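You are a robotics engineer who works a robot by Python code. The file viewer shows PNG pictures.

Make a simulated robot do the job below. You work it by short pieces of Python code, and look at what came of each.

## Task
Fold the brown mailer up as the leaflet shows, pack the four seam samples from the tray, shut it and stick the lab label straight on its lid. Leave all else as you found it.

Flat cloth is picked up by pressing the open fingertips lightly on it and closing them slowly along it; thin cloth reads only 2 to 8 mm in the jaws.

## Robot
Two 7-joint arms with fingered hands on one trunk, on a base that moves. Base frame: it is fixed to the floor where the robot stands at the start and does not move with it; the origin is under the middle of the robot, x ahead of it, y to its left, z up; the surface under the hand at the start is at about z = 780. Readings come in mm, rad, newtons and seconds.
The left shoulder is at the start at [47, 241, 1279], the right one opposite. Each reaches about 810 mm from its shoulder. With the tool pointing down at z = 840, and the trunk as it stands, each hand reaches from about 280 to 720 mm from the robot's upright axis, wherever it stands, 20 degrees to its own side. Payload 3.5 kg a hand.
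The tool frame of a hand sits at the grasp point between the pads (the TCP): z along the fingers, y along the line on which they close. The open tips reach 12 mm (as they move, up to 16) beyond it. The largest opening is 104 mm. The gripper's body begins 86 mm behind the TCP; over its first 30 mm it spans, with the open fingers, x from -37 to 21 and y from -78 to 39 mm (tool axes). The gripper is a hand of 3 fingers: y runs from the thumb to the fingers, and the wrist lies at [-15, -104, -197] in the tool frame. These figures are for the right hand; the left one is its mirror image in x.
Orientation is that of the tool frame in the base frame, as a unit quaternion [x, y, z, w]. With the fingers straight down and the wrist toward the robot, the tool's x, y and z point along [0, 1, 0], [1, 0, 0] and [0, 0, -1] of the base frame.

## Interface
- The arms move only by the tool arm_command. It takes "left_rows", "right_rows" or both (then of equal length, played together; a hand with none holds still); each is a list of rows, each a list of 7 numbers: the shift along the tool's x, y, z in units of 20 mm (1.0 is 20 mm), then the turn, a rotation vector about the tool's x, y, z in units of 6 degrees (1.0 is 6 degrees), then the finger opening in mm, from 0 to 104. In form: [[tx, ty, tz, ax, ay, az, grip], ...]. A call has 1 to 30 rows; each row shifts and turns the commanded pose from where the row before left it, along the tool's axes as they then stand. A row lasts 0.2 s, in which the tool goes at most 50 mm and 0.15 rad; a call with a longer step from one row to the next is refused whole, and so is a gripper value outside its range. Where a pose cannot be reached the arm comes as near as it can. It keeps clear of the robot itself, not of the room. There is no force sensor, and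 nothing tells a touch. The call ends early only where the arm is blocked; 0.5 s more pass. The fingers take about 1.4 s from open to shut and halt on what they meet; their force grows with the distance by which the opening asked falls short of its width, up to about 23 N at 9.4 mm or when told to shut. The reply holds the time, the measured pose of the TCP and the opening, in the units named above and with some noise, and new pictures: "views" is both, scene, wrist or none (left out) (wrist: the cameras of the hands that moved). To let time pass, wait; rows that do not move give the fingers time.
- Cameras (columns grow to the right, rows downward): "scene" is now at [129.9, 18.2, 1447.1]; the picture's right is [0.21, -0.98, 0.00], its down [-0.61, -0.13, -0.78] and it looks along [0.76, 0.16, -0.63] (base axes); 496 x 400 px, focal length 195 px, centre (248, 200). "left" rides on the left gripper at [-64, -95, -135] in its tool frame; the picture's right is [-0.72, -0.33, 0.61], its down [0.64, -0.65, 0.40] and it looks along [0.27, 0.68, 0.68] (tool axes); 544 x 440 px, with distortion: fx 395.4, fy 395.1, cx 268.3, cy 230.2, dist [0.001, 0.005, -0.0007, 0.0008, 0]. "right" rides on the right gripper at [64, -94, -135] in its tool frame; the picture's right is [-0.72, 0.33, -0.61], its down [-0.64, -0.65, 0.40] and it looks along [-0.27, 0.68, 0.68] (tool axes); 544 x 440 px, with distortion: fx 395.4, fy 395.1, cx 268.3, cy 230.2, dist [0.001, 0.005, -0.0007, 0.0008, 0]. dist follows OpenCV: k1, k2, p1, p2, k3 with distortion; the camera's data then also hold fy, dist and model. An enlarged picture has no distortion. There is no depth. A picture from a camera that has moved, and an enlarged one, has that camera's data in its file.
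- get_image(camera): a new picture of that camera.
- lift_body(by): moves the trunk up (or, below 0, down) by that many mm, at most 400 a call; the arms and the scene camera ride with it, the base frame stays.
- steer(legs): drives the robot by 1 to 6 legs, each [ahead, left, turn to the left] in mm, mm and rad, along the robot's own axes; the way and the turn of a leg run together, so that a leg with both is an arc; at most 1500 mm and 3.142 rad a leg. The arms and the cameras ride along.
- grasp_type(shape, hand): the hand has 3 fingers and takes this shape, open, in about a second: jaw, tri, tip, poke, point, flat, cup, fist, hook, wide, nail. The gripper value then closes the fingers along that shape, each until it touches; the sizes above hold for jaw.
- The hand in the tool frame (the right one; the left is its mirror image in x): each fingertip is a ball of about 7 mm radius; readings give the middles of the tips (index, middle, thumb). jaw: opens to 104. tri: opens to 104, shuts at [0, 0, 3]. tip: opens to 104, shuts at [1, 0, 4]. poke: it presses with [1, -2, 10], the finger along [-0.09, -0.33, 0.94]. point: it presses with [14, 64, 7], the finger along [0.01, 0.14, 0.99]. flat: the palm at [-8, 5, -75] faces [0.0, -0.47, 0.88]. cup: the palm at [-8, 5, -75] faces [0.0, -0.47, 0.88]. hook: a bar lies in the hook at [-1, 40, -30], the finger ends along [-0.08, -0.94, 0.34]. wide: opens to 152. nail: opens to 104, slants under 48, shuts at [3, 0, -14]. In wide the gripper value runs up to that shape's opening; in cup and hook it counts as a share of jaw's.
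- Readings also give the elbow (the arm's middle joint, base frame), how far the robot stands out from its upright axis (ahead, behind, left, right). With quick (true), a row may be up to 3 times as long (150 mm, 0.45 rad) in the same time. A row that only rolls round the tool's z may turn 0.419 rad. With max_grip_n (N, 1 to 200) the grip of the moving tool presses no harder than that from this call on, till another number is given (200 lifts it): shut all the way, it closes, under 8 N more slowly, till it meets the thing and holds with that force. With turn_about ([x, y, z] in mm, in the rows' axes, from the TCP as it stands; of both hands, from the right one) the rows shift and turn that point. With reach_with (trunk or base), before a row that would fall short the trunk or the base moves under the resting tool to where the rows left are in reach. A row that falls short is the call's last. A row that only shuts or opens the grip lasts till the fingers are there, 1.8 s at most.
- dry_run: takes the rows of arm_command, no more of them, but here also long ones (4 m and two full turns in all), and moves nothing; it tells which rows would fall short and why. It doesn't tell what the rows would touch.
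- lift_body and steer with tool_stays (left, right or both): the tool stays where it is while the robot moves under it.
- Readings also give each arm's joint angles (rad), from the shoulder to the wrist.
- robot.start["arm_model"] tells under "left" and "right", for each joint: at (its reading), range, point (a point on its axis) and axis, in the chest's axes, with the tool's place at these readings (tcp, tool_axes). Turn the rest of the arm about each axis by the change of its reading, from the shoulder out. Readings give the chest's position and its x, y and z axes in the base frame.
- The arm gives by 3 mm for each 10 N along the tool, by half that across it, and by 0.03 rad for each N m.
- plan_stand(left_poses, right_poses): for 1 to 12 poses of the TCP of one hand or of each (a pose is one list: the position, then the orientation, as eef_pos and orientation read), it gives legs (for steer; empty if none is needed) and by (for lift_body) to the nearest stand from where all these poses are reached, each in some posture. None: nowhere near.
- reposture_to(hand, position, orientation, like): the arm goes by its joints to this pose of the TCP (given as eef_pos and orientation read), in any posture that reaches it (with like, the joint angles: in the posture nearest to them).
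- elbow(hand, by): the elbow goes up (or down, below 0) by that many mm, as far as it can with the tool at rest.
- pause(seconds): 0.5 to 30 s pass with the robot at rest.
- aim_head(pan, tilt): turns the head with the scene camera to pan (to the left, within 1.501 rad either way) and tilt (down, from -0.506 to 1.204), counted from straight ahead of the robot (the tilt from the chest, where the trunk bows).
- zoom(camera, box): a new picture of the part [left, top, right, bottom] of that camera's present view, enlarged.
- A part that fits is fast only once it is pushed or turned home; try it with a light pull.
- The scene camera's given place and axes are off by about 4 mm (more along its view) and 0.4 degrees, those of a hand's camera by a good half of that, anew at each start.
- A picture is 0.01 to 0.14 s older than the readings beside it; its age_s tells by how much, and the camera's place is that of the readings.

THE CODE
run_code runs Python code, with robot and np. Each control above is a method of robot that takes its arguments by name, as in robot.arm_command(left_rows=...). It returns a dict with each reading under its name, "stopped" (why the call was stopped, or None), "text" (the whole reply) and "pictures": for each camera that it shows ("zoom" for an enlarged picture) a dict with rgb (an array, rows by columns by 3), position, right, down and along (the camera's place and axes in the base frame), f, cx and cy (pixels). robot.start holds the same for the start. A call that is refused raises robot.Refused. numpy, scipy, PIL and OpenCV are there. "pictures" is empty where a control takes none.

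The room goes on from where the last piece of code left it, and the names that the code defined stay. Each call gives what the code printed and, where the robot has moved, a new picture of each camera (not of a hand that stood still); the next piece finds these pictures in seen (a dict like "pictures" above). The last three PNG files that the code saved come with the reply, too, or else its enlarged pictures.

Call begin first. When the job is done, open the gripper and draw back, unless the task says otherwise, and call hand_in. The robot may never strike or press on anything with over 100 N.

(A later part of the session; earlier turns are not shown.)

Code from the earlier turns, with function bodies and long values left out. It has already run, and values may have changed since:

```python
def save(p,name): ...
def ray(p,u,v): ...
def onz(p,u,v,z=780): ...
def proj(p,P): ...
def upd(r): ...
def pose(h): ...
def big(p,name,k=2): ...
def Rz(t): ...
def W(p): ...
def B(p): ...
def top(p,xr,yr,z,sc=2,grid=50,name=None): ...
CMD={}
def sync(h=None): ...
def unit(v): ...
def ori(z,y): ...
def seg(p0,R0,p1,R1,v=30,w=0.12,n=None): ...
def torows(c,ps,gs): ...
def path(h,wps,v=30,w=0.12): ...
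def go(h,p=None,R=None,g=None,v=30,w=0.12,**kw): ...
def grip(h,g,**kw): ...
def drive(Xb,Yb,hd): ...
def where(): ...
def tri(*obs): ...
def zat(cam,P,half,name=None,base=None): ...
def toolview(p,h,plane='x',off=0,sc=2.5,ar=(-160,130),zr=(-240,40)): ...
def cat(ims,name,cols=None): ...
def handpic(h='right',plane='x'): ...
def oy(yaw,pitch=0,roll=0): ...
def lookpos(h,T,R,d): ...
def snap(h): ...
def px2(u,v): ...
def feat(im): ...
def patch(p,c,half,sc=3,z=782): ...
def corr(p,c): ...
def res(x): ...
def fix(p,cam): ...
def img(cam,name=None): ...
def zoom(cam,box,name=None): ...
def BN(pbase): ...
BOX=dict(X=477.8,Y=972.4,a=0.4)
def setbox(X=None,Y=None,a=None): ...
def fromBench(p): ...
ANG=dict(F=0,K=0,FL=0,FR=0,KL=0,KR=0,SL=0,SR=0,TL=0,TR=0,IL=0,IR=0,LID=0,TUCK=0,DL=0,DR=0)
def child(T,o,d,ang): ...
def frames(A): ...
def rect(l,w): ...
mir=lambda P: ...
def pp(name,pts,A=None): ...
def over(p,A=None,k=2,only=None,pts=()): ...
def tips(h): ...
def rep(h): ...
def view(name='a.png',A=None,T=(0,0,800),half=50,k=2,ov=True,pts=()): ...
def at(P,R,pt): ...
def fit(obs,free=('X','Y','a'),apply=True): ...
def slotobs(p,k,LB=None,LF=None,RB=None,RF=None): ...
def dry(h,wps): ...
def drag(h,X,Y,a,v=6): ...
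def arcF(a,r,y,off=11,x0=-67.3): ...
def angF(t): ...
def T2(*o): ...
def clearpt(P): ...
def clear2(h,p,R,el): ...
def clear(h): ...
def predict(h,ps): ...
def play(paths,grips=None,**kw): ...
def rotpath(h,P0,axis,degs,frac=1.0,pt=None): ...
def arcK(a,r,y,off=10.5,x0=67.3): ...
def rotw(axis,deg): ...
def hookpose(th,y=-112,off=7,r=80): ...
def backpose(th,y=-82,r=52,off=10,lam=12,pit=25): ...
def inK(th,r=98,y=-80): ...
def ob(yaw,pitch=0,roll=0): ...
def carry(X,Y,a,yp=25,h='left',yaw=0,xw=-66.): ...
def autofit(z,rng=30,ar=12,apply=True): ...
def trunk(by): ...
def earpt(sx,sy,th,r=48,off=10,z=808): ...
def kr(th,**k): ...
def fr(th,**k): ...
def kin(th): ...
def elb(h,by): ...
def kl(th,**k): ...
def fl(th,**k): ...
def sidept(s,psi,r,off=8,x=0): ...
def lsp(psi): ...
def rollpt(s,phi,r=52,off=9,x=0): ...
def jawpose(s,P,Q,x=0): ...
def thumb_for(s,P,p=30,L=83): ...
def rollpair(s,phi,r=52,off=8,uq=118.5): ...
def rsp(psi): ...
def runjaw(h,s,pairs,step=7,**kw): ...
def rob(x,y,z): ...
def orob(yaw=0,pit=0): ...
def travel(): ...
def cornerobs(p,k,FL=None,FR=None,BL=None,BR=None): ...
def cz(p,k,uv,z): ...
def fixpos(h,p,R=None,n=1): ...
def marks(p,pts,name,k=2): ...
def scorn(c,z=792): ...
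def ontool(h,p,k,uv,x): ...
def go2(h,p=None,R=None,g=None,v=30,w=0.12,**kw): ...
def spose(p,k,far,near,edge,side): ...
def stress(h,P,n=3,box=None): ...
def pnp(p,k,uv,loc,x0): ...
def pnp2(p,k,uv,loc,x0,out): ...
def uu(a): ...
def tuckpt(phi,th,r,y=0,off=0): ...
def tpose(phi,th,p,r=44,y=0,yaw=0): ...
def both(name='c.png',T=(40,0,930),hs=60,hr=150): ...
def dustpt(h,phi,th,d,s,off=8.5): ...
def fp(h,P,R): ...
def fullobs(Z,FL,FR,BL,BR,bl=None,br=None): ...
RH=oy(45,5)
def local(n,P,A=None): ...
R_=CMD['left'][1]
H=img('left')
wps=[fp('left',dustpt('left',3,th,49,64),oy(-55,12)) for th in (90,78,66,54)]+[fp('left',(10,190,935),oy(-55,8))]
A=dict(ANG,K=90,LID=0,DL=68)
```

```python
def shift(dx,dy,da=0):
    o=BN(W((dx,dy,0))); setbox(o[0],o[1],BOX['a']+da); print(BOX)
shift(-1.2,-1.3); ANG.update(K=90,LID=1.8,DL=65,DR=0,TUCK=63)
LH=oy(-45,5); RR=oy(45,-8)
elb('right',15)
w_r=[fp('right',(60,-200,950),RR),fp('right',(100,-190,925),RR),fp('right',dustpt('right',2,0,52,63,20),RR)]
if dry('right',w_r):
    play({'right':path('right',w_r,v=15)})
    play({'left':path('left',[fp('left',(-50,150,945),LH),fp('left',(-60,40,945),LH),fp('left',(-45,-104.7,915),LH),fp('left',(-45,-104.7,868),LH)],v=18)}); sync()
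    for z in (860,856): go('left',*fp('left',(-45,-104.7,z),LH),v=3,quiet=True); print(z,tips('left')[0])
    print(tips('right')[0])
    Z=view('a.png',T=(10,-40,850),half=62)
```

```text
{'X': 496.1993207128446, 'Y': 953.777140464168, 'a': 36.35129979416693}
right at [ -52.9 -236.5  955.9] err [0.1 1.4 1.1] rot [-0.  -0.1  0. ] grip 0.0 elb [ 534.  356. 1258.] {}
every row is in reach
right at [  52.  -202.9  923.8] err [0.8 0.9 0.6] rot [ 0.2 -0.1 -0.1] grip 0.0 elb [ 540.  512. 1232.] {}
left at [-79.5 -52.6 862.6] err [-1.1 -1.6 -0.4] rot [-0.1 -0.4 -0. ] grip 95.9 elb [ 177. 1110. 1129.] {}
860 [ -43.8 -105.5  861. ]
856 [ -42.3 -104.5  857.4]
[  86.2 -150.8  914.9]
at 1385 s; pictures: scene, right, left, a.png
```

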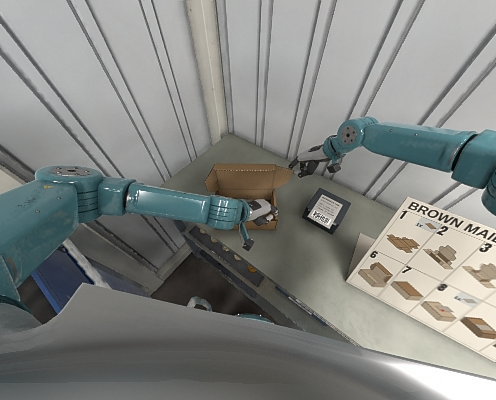

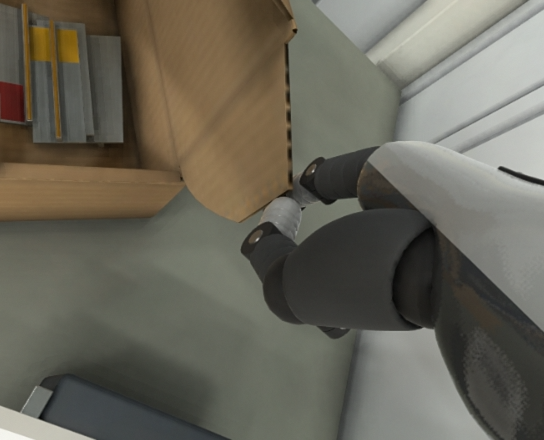

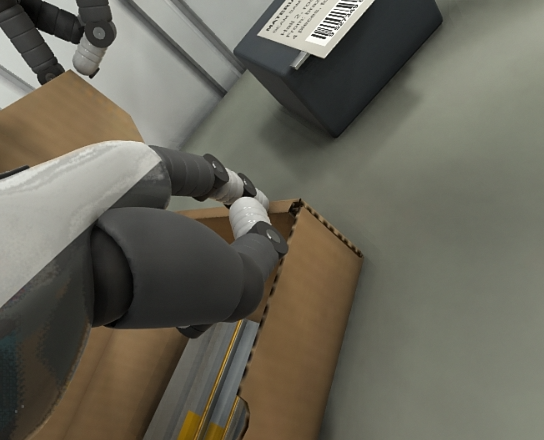

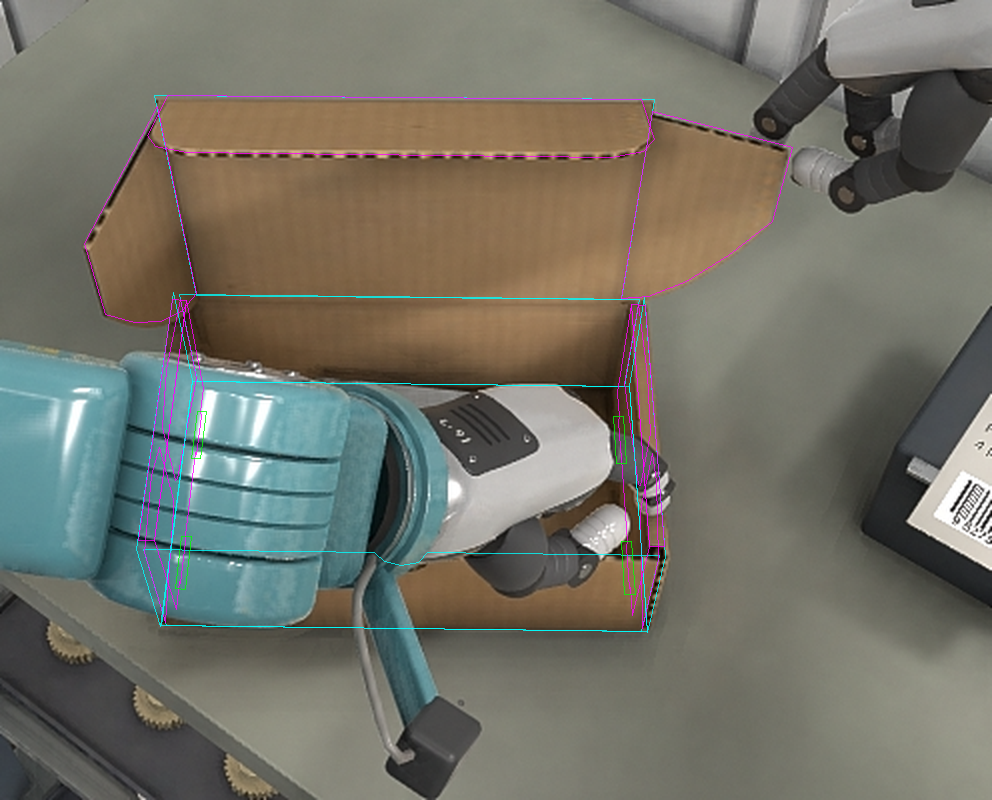

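```python
go('left',*fp('left',(-46,-104.5,851.5),LH),v=3,quiet=True); print(tips('left')[0])
wps=[fp('right',dustpt('right',ph,th,51,63),oy(45,-8+th*0.17)) for ph,th in ((2,0),(6,9),(9,19),(10,28),(10,37),(10,46),(10,55))]
play({'right':path('right',wps,v=6)}); print(tips('right')[0],tips('left')[0])
Z=view('a.png',dict(ANG,DR=55,K=92,LID=8),T=(10,-40,850),half=62)
```

```text
[ -41.8 -105.7  856.2]
right at [ -12.6 -189.7  905.1] err [ 1.8 -1.2  0.1] rot [-0.1  0.   0.3] grip 0.0 elb [ 549.  445. 1238.] {}
[  21.3 -136.6  907.2] [ -46.7 -105.8  855.9]
at 1389 s; pictures: scene, right, left, a.png
```

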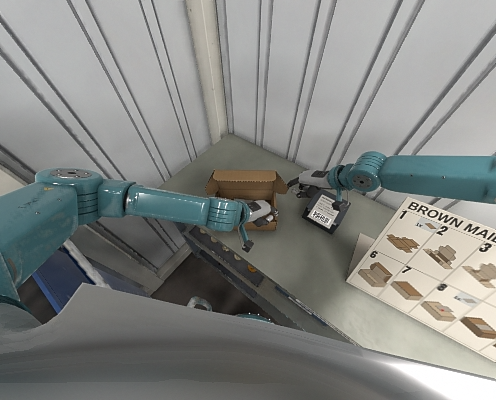

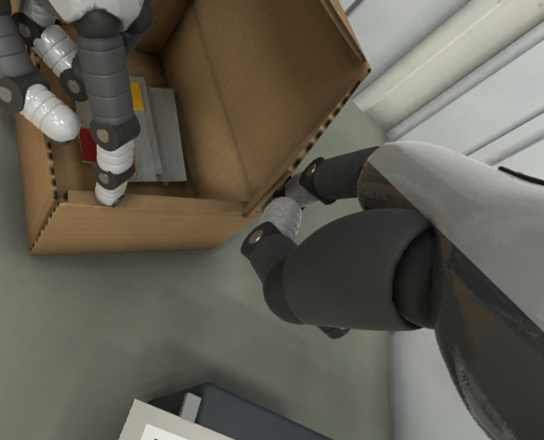

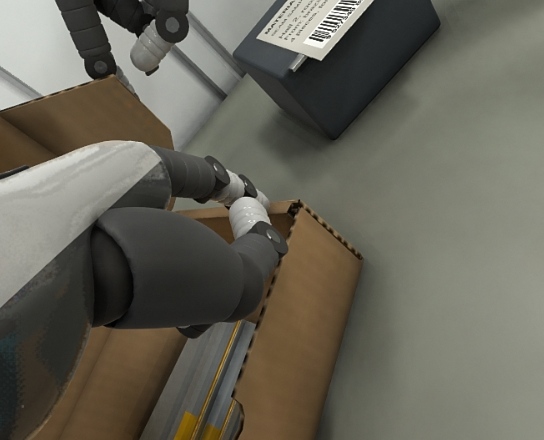

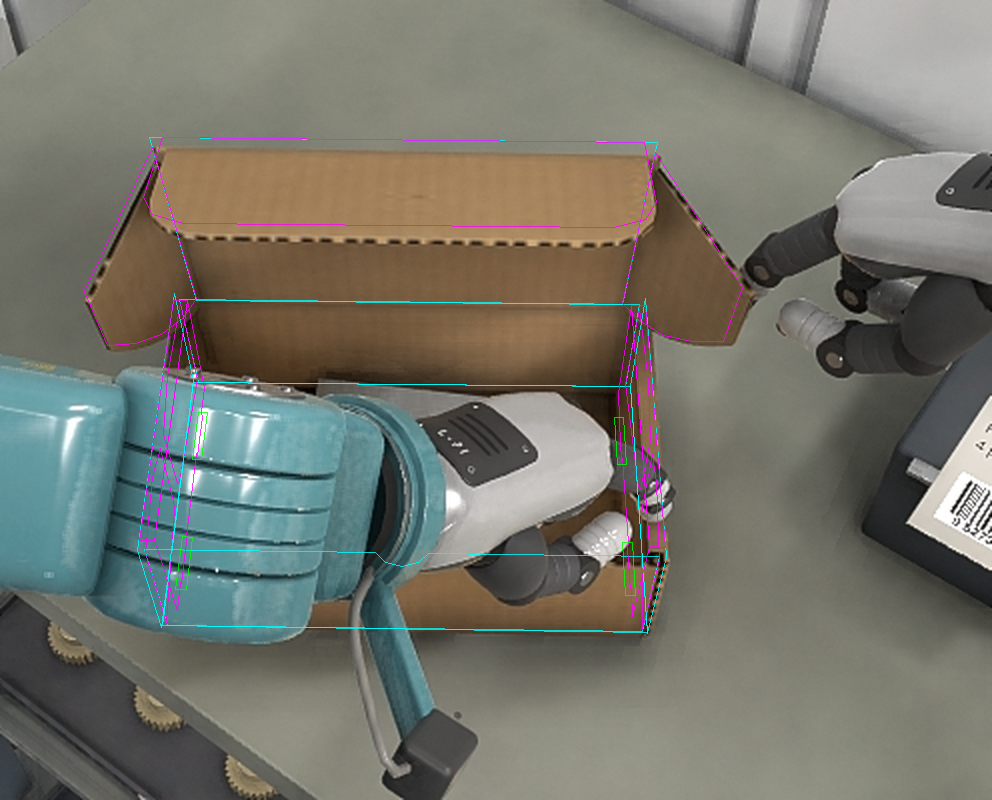

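```python
wps=[fp('right',dustpt('right',ph,th,48,65),oy(45-(th-55)*0.15,1.3+(th-55)*0.17,(th-55)*0.12)) for ph,th in ((9,64),(7,73),(5,82),(3,92),(3,103))]
play({'right':path('right',wps,v=6)}); print(tips('right')[0],tips('left')[0])
A=dict(ANG,DR=101,K=91,LID=2)
Z=view('a.png',A,T=(10,-40,850),half=62)
H=img('right'); over(H,A,k=2).save('h.png')
```

```text
right at [ -26.1 -145.7  901.6] err [-0.5 -2.   0.1] rot [0.2 0.  0.2] grip 0.0 elb [ 539.  426. 1187.] {'leaf': 49}
[ 16.5 -97.6 913.4] [ -45.5 -105.8  856.1]
at 1392 s; pictures: scene, right, a.png, h.png
```

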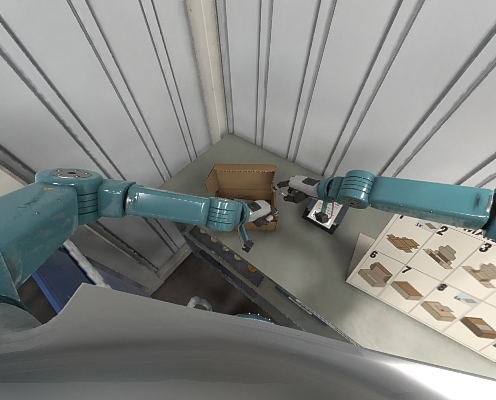

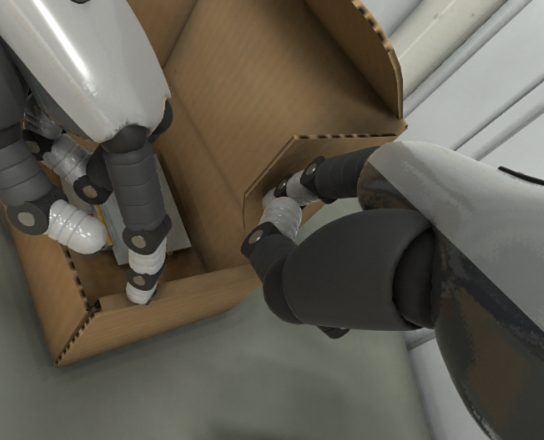

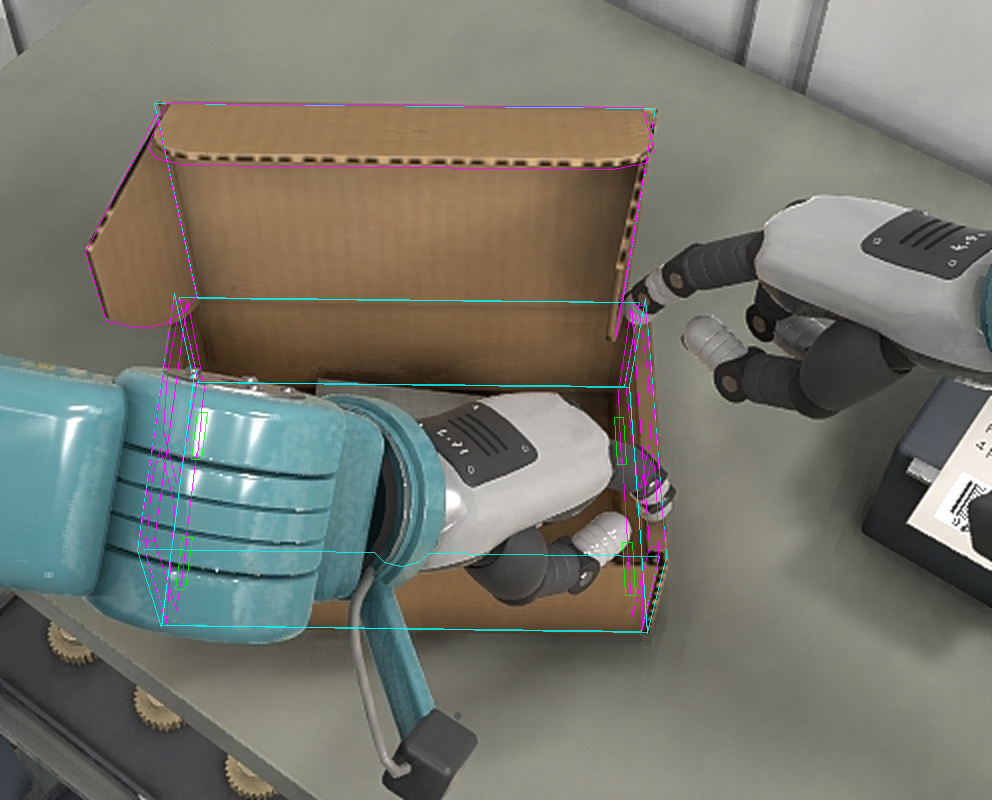

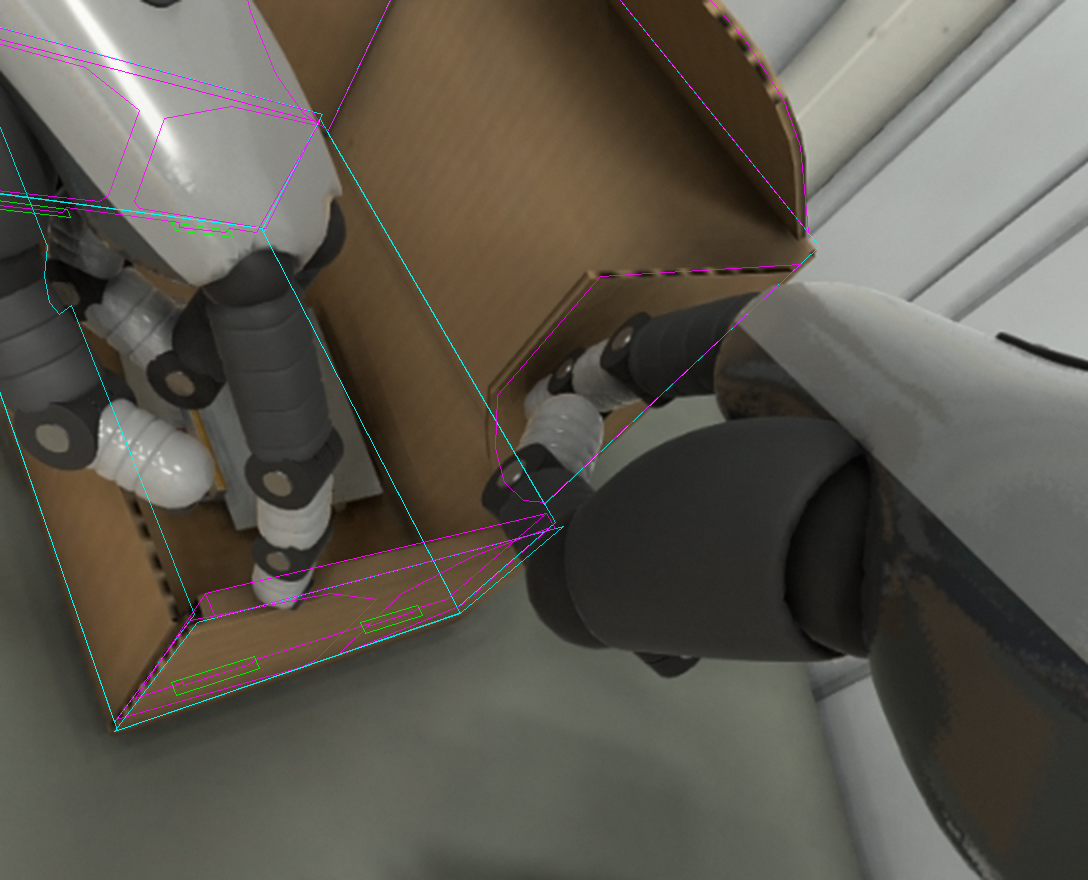

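```python
RR=oy(38,9,6); RL=oy(-55,15)
wps=[fp('right',dustpt('right',3,th,48,65),RR) for th in (90,78,66,54)]
play({'right':path('right',wps,v=8)})
play({'left':path('left',[fp('left',(-50,-103,905),LH),fp('left',(-70,40,935),LH),fp('left',(-50,150,945),LH),fp('left',(10,165,940),RL)],v=18)})
elb('left',30)
ANG.update(K=90,LID=3,DL=65,DR=65)
play({'left':path('left',[fp('left',dustpt('left',3,65,46,84,16),RL)],v=10),'right':path('right',[fp('right',dustpt('right',3,65,46,84,16),RR)],v=6)})
Z=view('a.png',T=(10,0,850),half=62)
print(tips('left')[0],tips('right')[0])
```

```text
right at [ -11.5 -182.6  902.8] err [-0.8 -1.1  0.1] rot [-0.5 -0.3  0.1] grip 96.1 elb [ 542.  424. 1223.] {'leaf': 29}
left at [-11.3 223.1 924.9] err [1.2 0.8 0.5] rot [-0.1  0.4 -0.2] grip 95.9 elb [ -22. 1175. 1233.] {}
left at [-10.6 223.1 925.3] err [1.9 0.9 0.9] rot [-0.1  0.4 -0.3] grip 95.9 elb [  -5. 1183. 1260.] {}
left at [  6.3 190.3 918. ] err [0.8 1.1 1.1] rot [ 0.1  0.3 -0.1] grip 95.9 elb [  29. 1184. 1252.] {}
right at [ -13.4 -181.5  921. ] err [-0.6 -1.1 -0.6] rot [-0.4 -0.3  0.1] grip 96.1 elb [ 544.  417. 1231.] {'leaf': 40}
[ 29.4 132.5 933.8] [  27.8 -134.4  933.9]
at 1402 s; pictures: scene, right, left, a.png
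```

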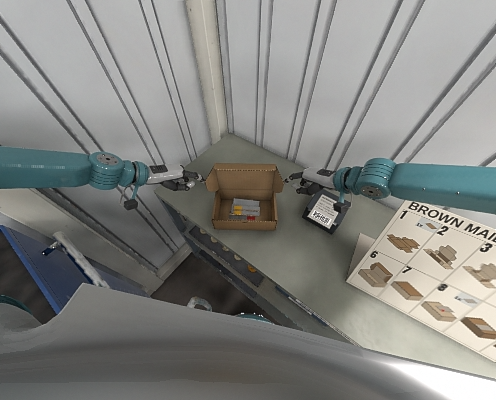

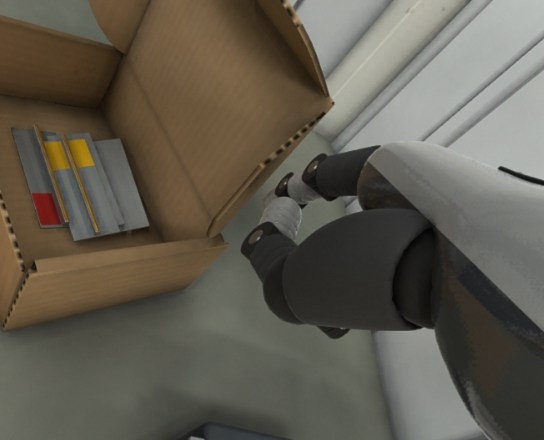

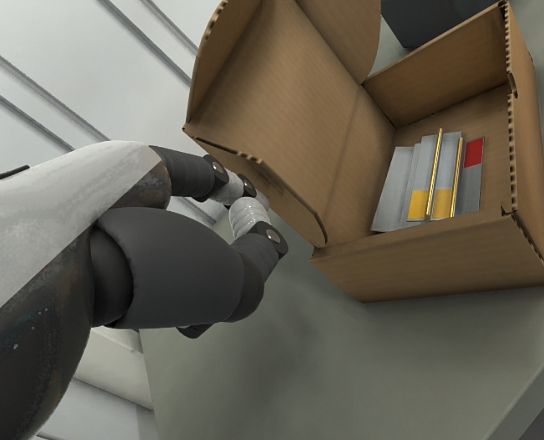

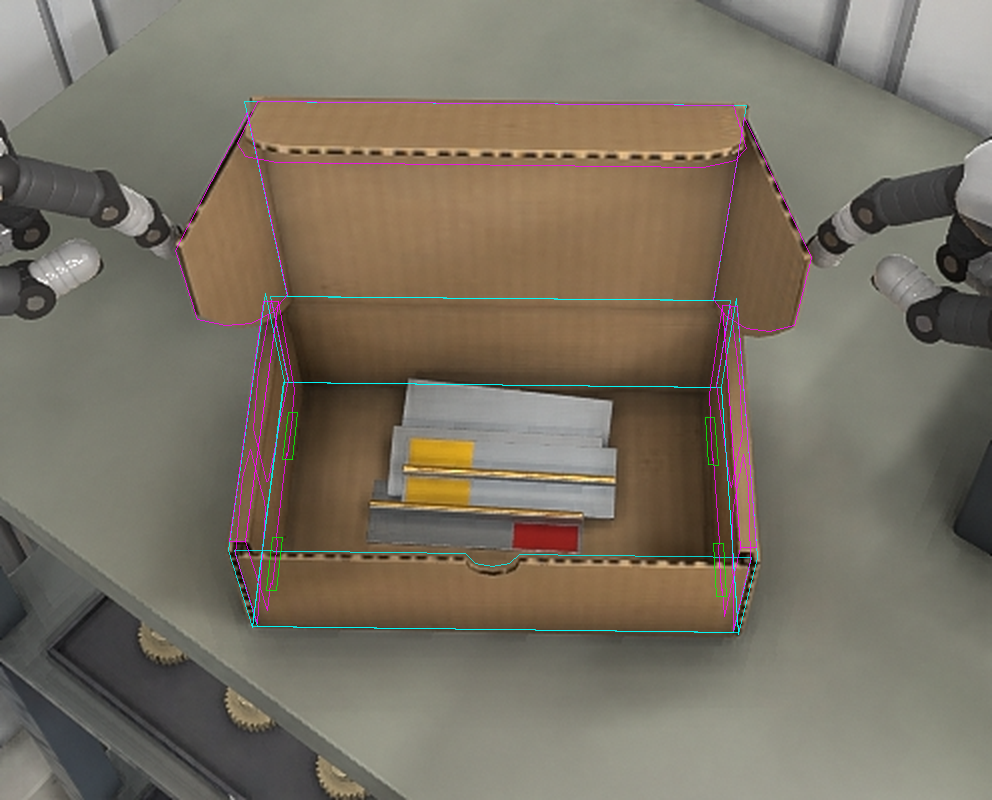

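```python
shift(0,0.6,-0.3); ANG['TUCK']=60
def duo(seq,v=6):
    pl=path('left',[fp('left',dustpt('left',ph,th,46,84),RL) for ph,th in seq],v=100); pr=path('right',[fp('right',dustpt('right',ph,th,46,84)+(0,1,0),RR) for ph,th in seq],v=100)
    play({'left':pl,'right':pr}); print(tips('left')[0],tips('right')[0])
duo([(3,th) for th in np.linspace(65,99,8)])
duo([(ph,99) for ph in np.linspace(5,25,8)])
A=dict(ANG,LID=25,DL=99,DR=99)
Z=view('a.png',A,T=(10,0,850),half=62)
cat([over(img('left'),A,k=1),over(img('right'),A,k=1)],'c.png')
```

```text
{'X': 495.84367999511534, 'Y': 954.2603792042262, 'a': 36.05129979416693}
left at [ -4.2 157.9 916.5] err [2.4 1.6 0.2] rot [ 0.1  0.3 -0.3] grip 0.0 elb [  46. 1185. 1259.] {}
right at [ -23.7 -147.5  920.7] err [ 0.6 -0.7 -0.3] rot [-0.3 -0.2  0.4] grip 96.1 elb [ 544.  424. 1207.] {}
[ 20.6 100.9 932.4] [ 17.6 -99.2 932.5]
left at [-32.1 157.5 892.6] err [1.3 1.2 1.3] rot [-0.   0.2 -0. ] grip 0.0 elb [  36. 1186. 1240.] {}
right at [ -49.6 -146.8  896.4] err [1.6 0.  0.5] rot [-0.4 -0.2  0.1] grip 0.0 elb [ 533.  410. 1181.] {}
[ -7.3 100.4 908.7] [ -8.5 -98.3 908.4]
at 1406 s; pictures: scene, right, left, a.png, c.png
```

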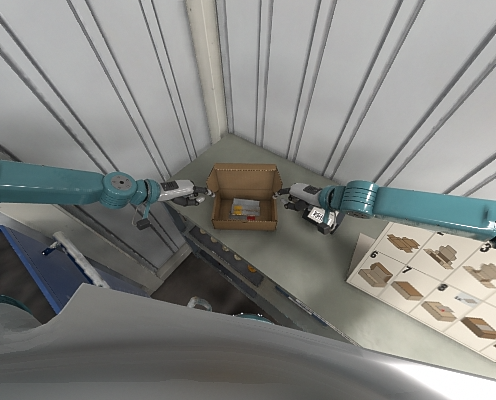

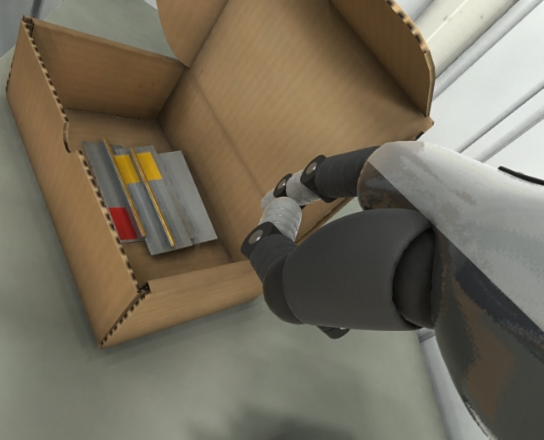

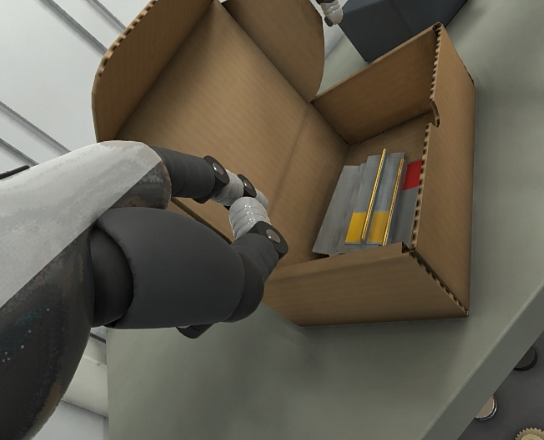

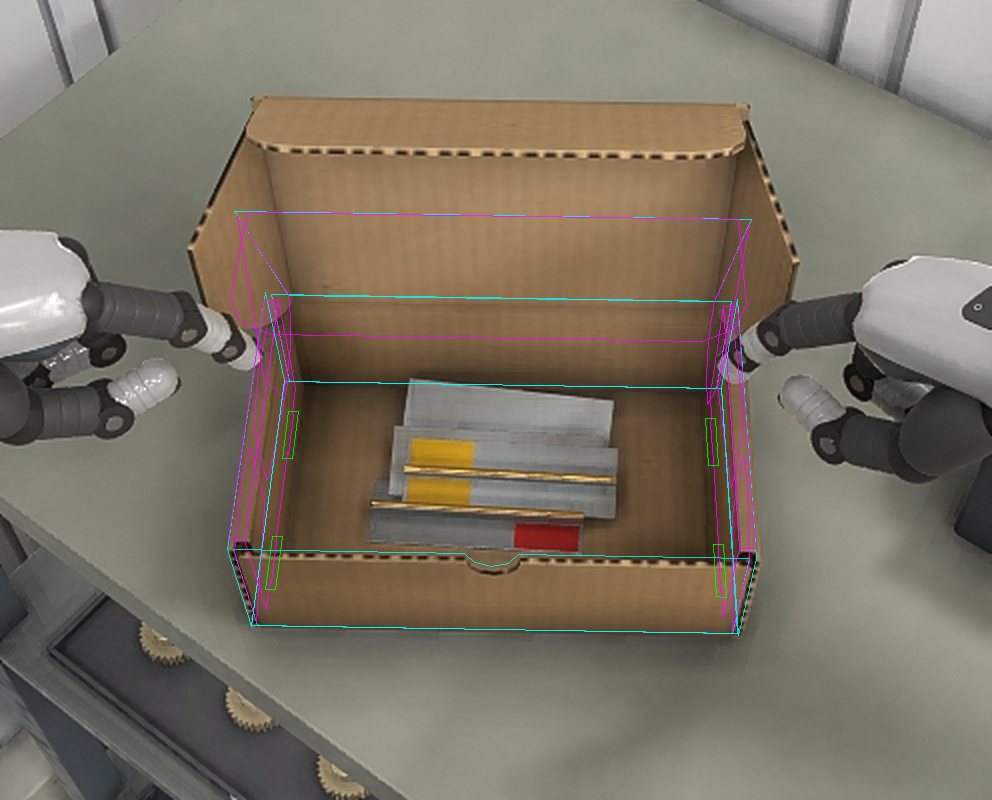

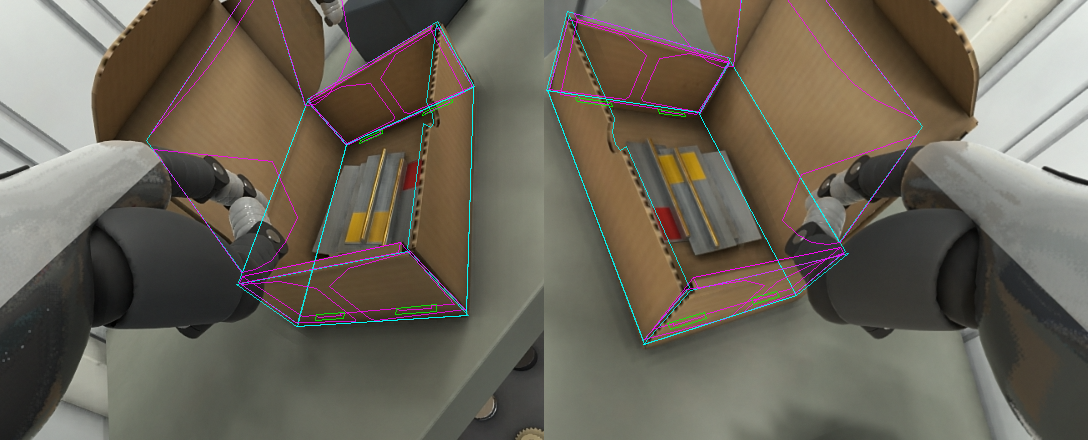

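```python
ANG.update(K=90,LID=2,DL=68,DR=68)
D_,S_=24,97
pl=path('left',[fp('left',(-12,150,915),RL),fp('left',(25,155,945),RL),fp('left',dustpt('left',2,68,D_,S_,16),RL)],v=14)
pr=path('right',[fp('right',(-12,-145,925),RR),fp('right',(25,-148,950),RR),fp('right',dustpt('right',2,68,D_,S_,16),RR)],v=14)
play({'left':pl,'right':pr})
def duo(seq):
    pl=path('left',[fp('left',dustpt('left',ph,th,D_,S_)+(0,-1.2,0),RL) for ph,th in seq],v=100); pr=path('right',[fp('right',dustpt('right',ph,th,D_,S_)+(0,0.5,0),RR) for ph,th in seq],v=100)
    play({'left':pl,'right':pr}); print(tips('left')[0],tips('right')[0])
duo([(2,th) for th in np.linspace(66,98,8)])
A=dict(ANG,LID=2,DL=98,DR=98)
Z=view('a.png',A,T=(10,0,870),half=55)
cat([over(img('left'),A,k=1),over(img('right'),A,k=1)],'c.png')
```

```text
left at [ 25.  179.6 933.1] err [0.1 0.6 1.8] rot [ 0.   0.4 -0.2] grip 0.0 elb [  36. 1184. 1249.] {}
right at [   5.5 -171.1  937.3] err [-1.6 -0.6  1.4] rot [ 0.2 -0.1  0.2] grip 0.0 elb [ 548.  440. 1244.] {}
left at [ 18.3 160.6 932.3] err [2.1 1.6 1.3] rot [ 0.1  0.3 -0.3] grip 0.0 elb [  52. 1187. 1261.] {}
right at [  -1.1 -153.7  935.6] err [ 0.5 -2.5 -0. ] rot [ 0.  -0.   0.4] grip 0.0 elb [ 549.  441. 1234.] {}
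[ 41.3 104.1 946.9] [  39.7 -106.6  945.7]
at 1411 s; pictures: scene, right, left, a.png, c.png
```

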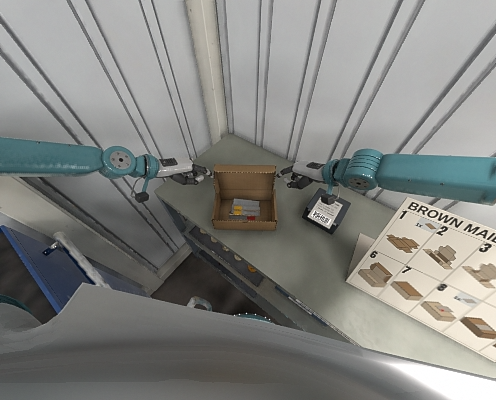

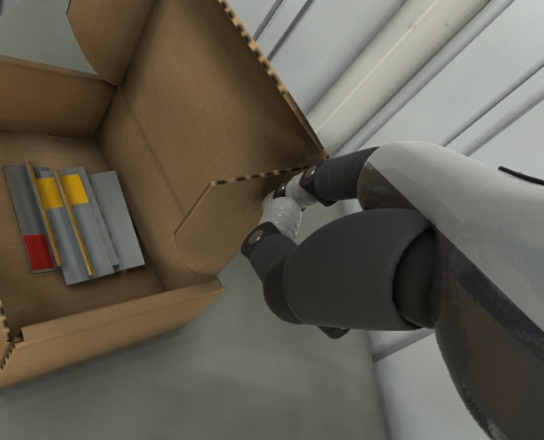

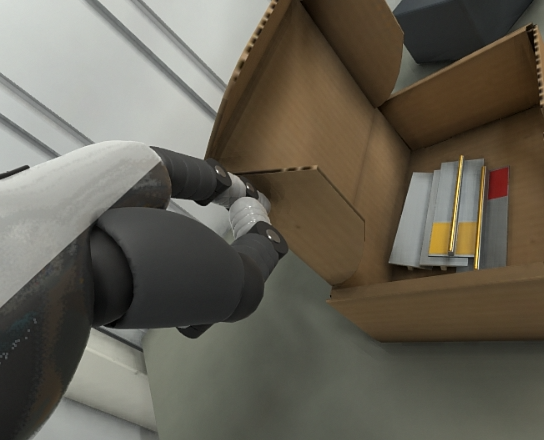

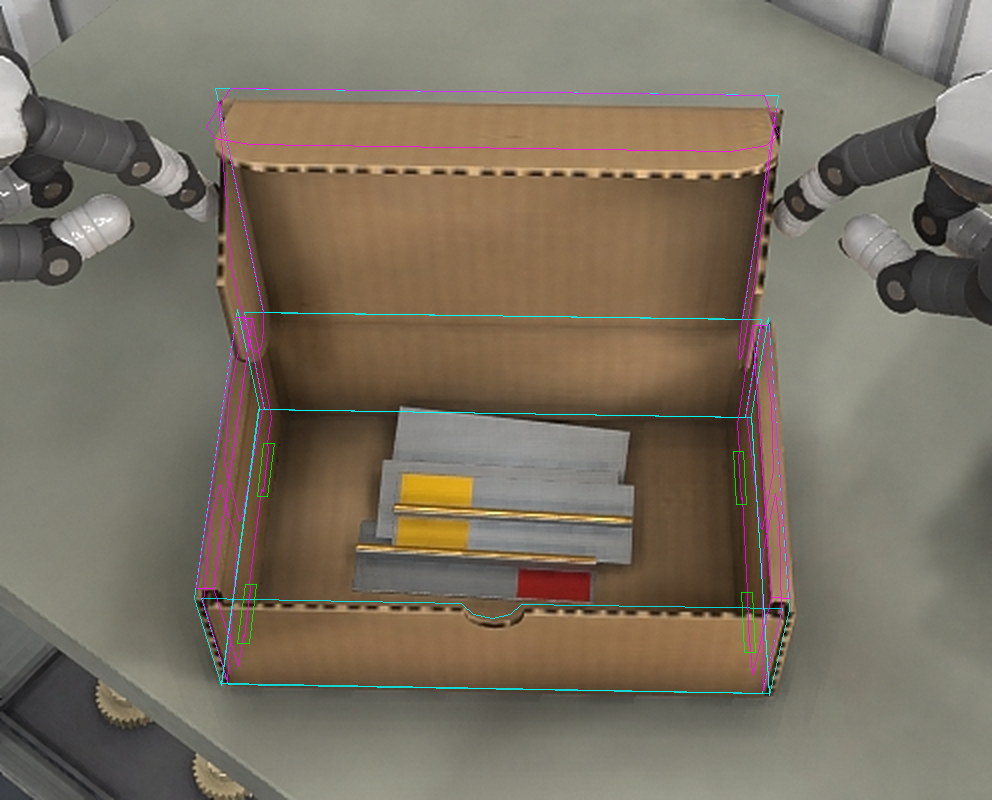

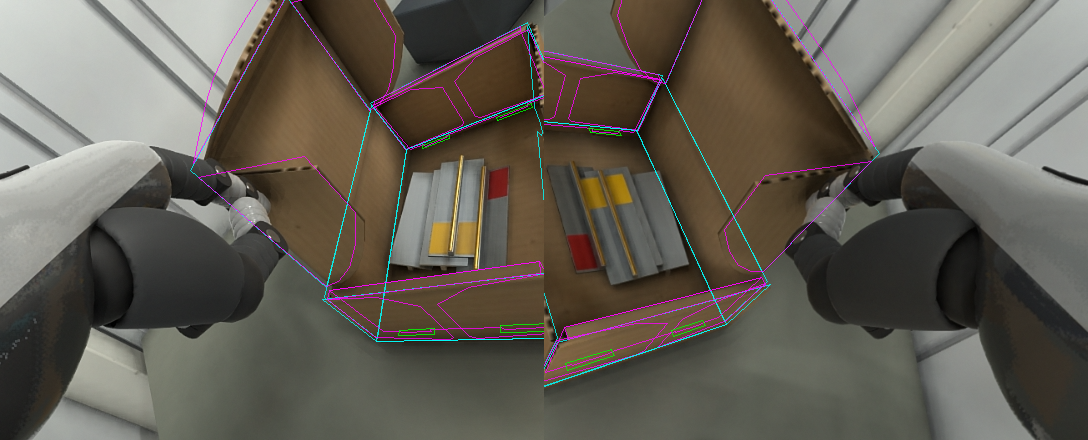

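```python
shift(-1.2,-0.6)
duo([(ph,99) for ph in np.linspace(4,16,7)])
A=dict(ANG,LID=16,DL=98,DR=98)
Z=view('a.png',A,T=(10,0,870),half=55)
za=zat('left',(45,98,860),70); zb=zat('right',(45,-98,860),70); cat([za,zb],'c.png')
```

```text
{'X': 495.22659714149273, 'Y': 953.069073722091, 'a': 36.05129979416693}
left at [ -5.2 161.1 921.3] err [1.1 2.6 0.1] rot [ 0.1  0.3 -0.3] grip 0.0 elb [  51. 1185. 1260.] {}
right at [ -24.9 -152.9  926.6] err [-0.8 -2.1  0.7] rot [-0.1  0.   0.3] grip 0.0 elb [ 545.  420. 1215.] {}
[ 18.9 103.3 938.1] [  17.  -104.4  938.5]
at 1413 s; pictures: scene, right, left, a.png, c.png
```

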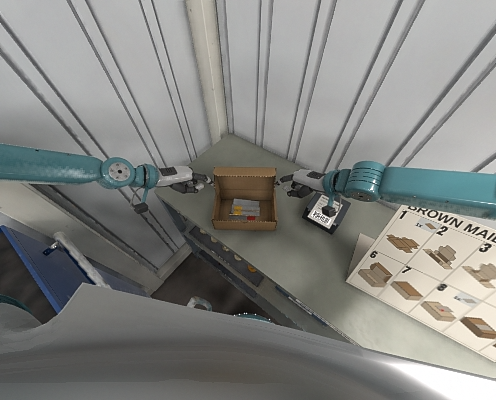

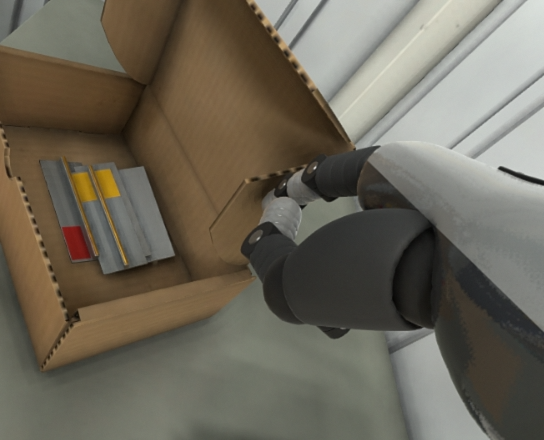

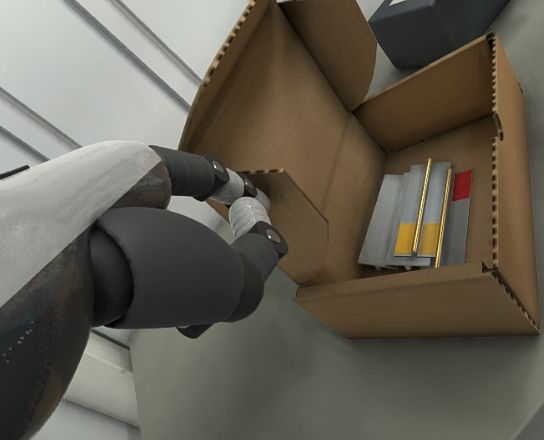

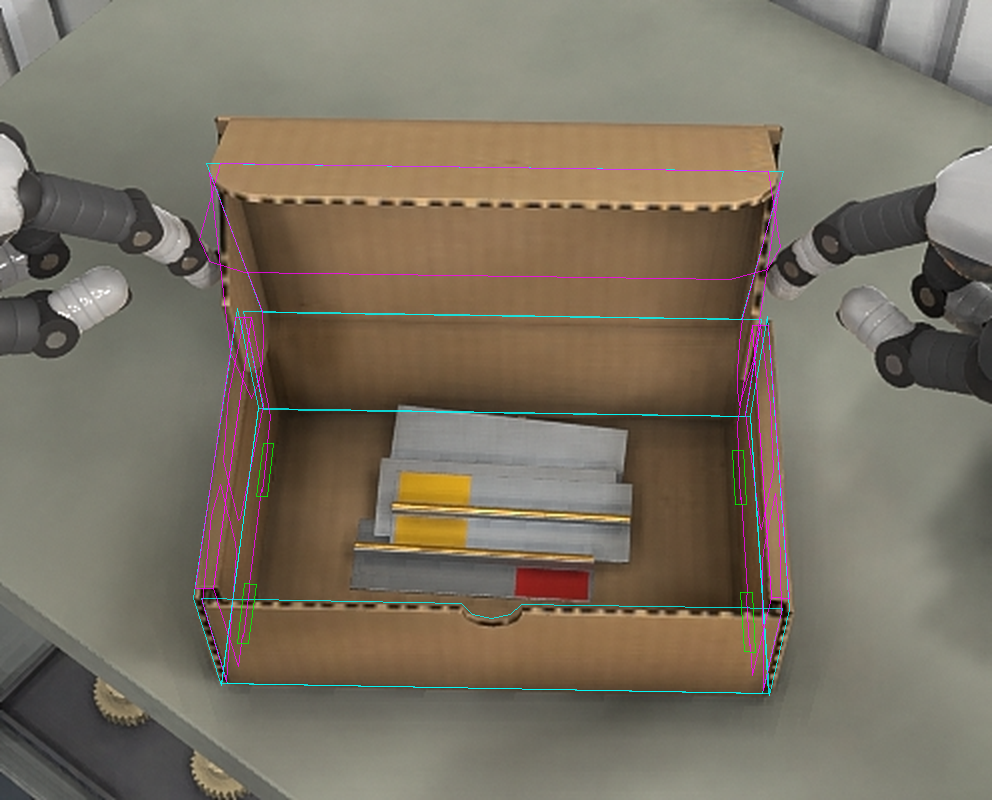

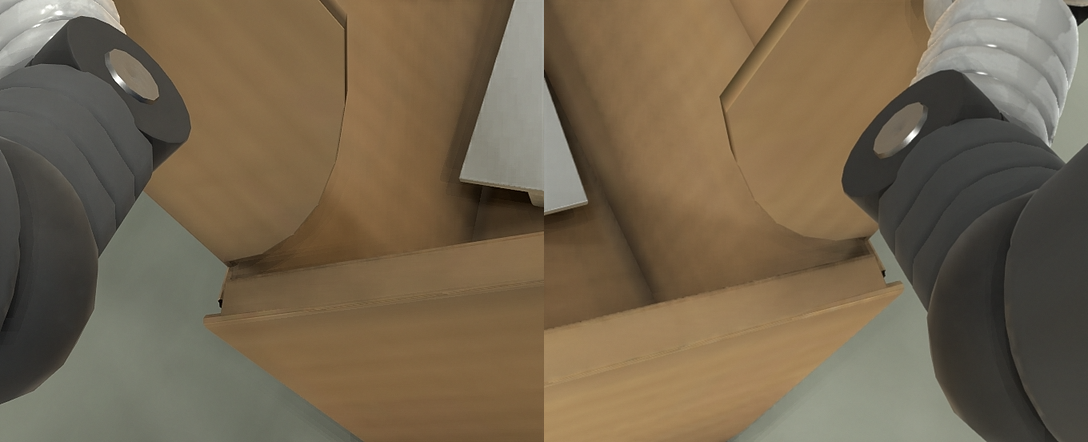

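```python
pl=path('left',[fp('left',(25,125,940),RL),fp('left',(35,150,945),RL)],v=8); pr=path('right',[fp('right',(25,-125,942),RR),fp('right',(35,-148,950),RR)],v=8)
play({'left':pl,'right':pr})
RL=oy(-15,0,-20); RR=oy(15,0,20); D_,S_=30,92
ANG.update(K=90,LID=3,DL=68,DR=68)
pl=path('left',[fp('left',(35,150,945),RL),fp('left',dustpt('left',3,68,D_,S_,16),RL)],v=10); pr=path('right',[fp('right',(35,-148,950),RR),fp('right',dustpt('right',3,68,D_,S_,16),RR)],v=10)
print(predict('right',pr),predict('left',pl))
play({'left':pl,'right':pr})
duo([(3,th) for th in np.linspace(66,98,8)])
A=dict(ANG,LID=3,DL=98,DR=98)
Z=view('a.png',A,T=(10,0,870),half=55)
```

```text
left at [ 13.7 207.8 930.5] err [1.5 0.7 1.1] rot [ 0.   0.4 -0.1] grip 96.3 elb [   8. 1180. 1241.] {}
right at [  -6.1 -198.5  939.1] err [-0.5 -1.9  0. ] rot [-0.  -0.1  0.3] grip 96.3 elb [ 549.  418. 1257.] {'leaf': 46}
{'cab': np.float64(458.232894653541), 'leaf': np.float64(52.04125542680629), 'wall': np.float64(198.3575390963631), 'disp': np.float64(151.79168834759415), 'bench': np.float64(217.26361153274468)} {'cab': np.float64(160.93284026571365), 'leaf': np.float64(514.8062095095042), 'wall': np.float64(114.51748232170826), 'disp': np.float64(397.2455055071374), 'bench': np.float64(217.25497475182556)}
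left at [-13.5 153.5 939.5] err [1.9 0.2 2.8] rot [-0.1  0.3  0.2] grip 96.3 elb [  -1. 1165. 1168.] {}
right at [ -19.3 -152.8  936.8] err [-2.8  0.4  0.1] rot [-0.   0.2  0.2] grip 96.3 elb [ 545.  429. 1221.] {}
left at [-22.6 131.4 937.4] err [1.9 1.1 1.2] rot [-0.2  0.4 -0.2] grip 96.3 elb [   6. 1157. 1156.] {}
right at [ -26.5 -132.5  937. ] err [-1.1 -1.7  0.8] rot [-0.1  0.2  0.3] grip 0.0 elb [ 543.  437. 1211.] {}
[ 34.5 103.1 942.1] [  31.5 -105.4  941.6]
at 1421 s; pictures: scene, right, left, a.png
```

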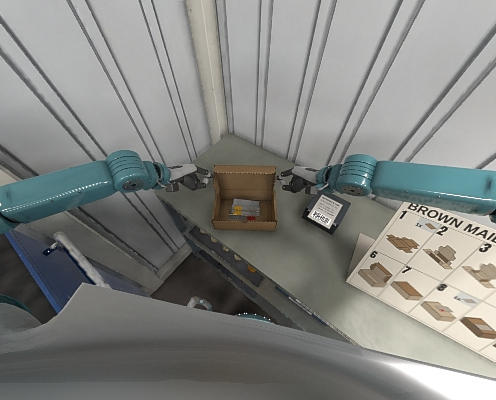

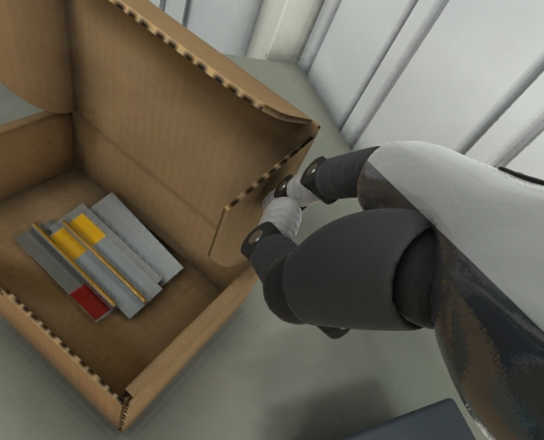

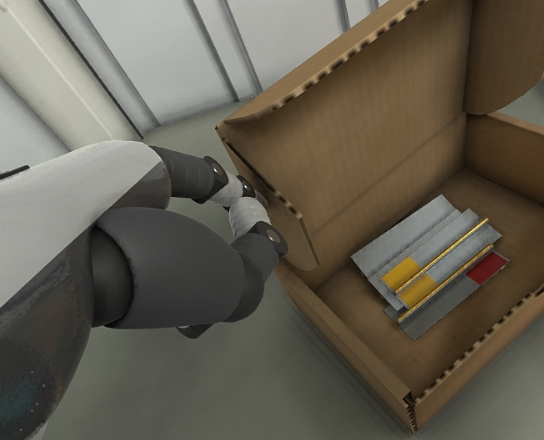

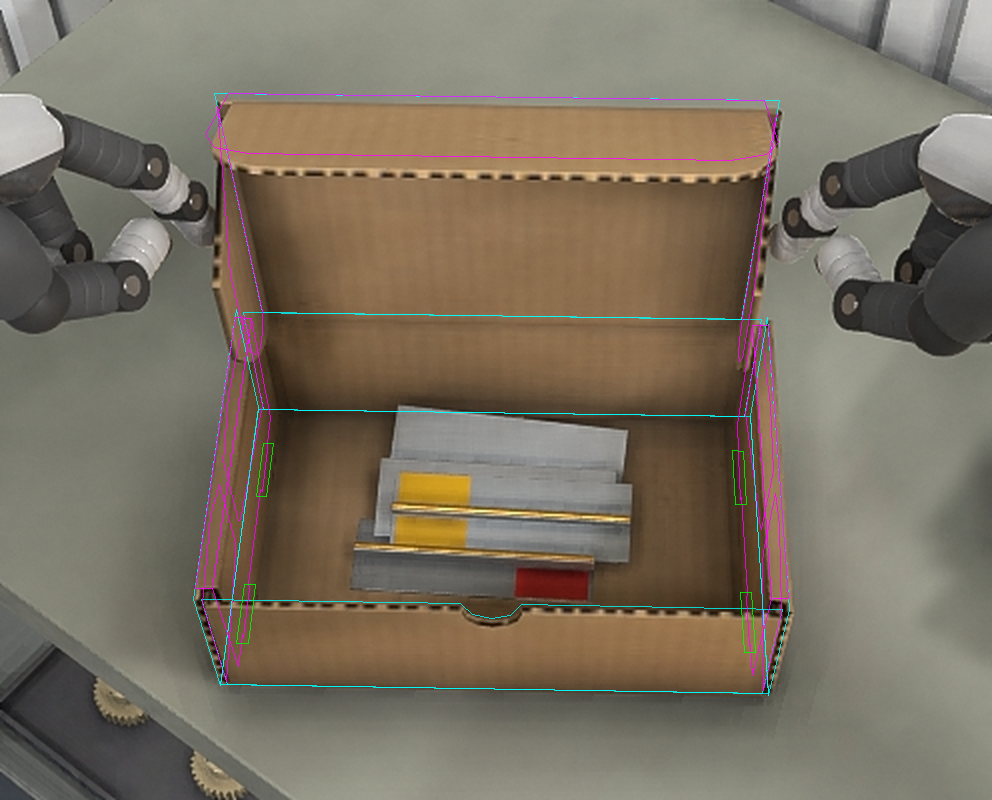

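```python
elb('left',30)
duo([(4,101),(5,102)]+[(ph,102) for ph in np.linspace(7,17,6)])
A=dict(ANG,LID=17,DL=99,DR=99)
Z=view('a.png',A,T=(10,0,870),half=55)
```

```text
left at [-23.4 131.  937.4] err [1.1 0.8 1.2] rot [-0.3  0.4 -0.1] grip 0.0 elb [  15. 1172. 1188.] {}
left at [-44.2 127.4 926.1] err [ 1.4 -0.6  1.3] rot [-0.2  0.3  0. ] grip 0.0 elb [   6. 1169. 1184.] {}
right at [ -47.9 -130.1  924.5] err [-1.4 -1.4 -0.3] rot [-0.2  0.2  0.1] grip 0.2 elb [ 537.  423. 1196.] {}
[ 13.3  98.8 930.4] [   9.7 -101.8  929.4]
at 1424 s; pictures: scene, right, left, a.png
```

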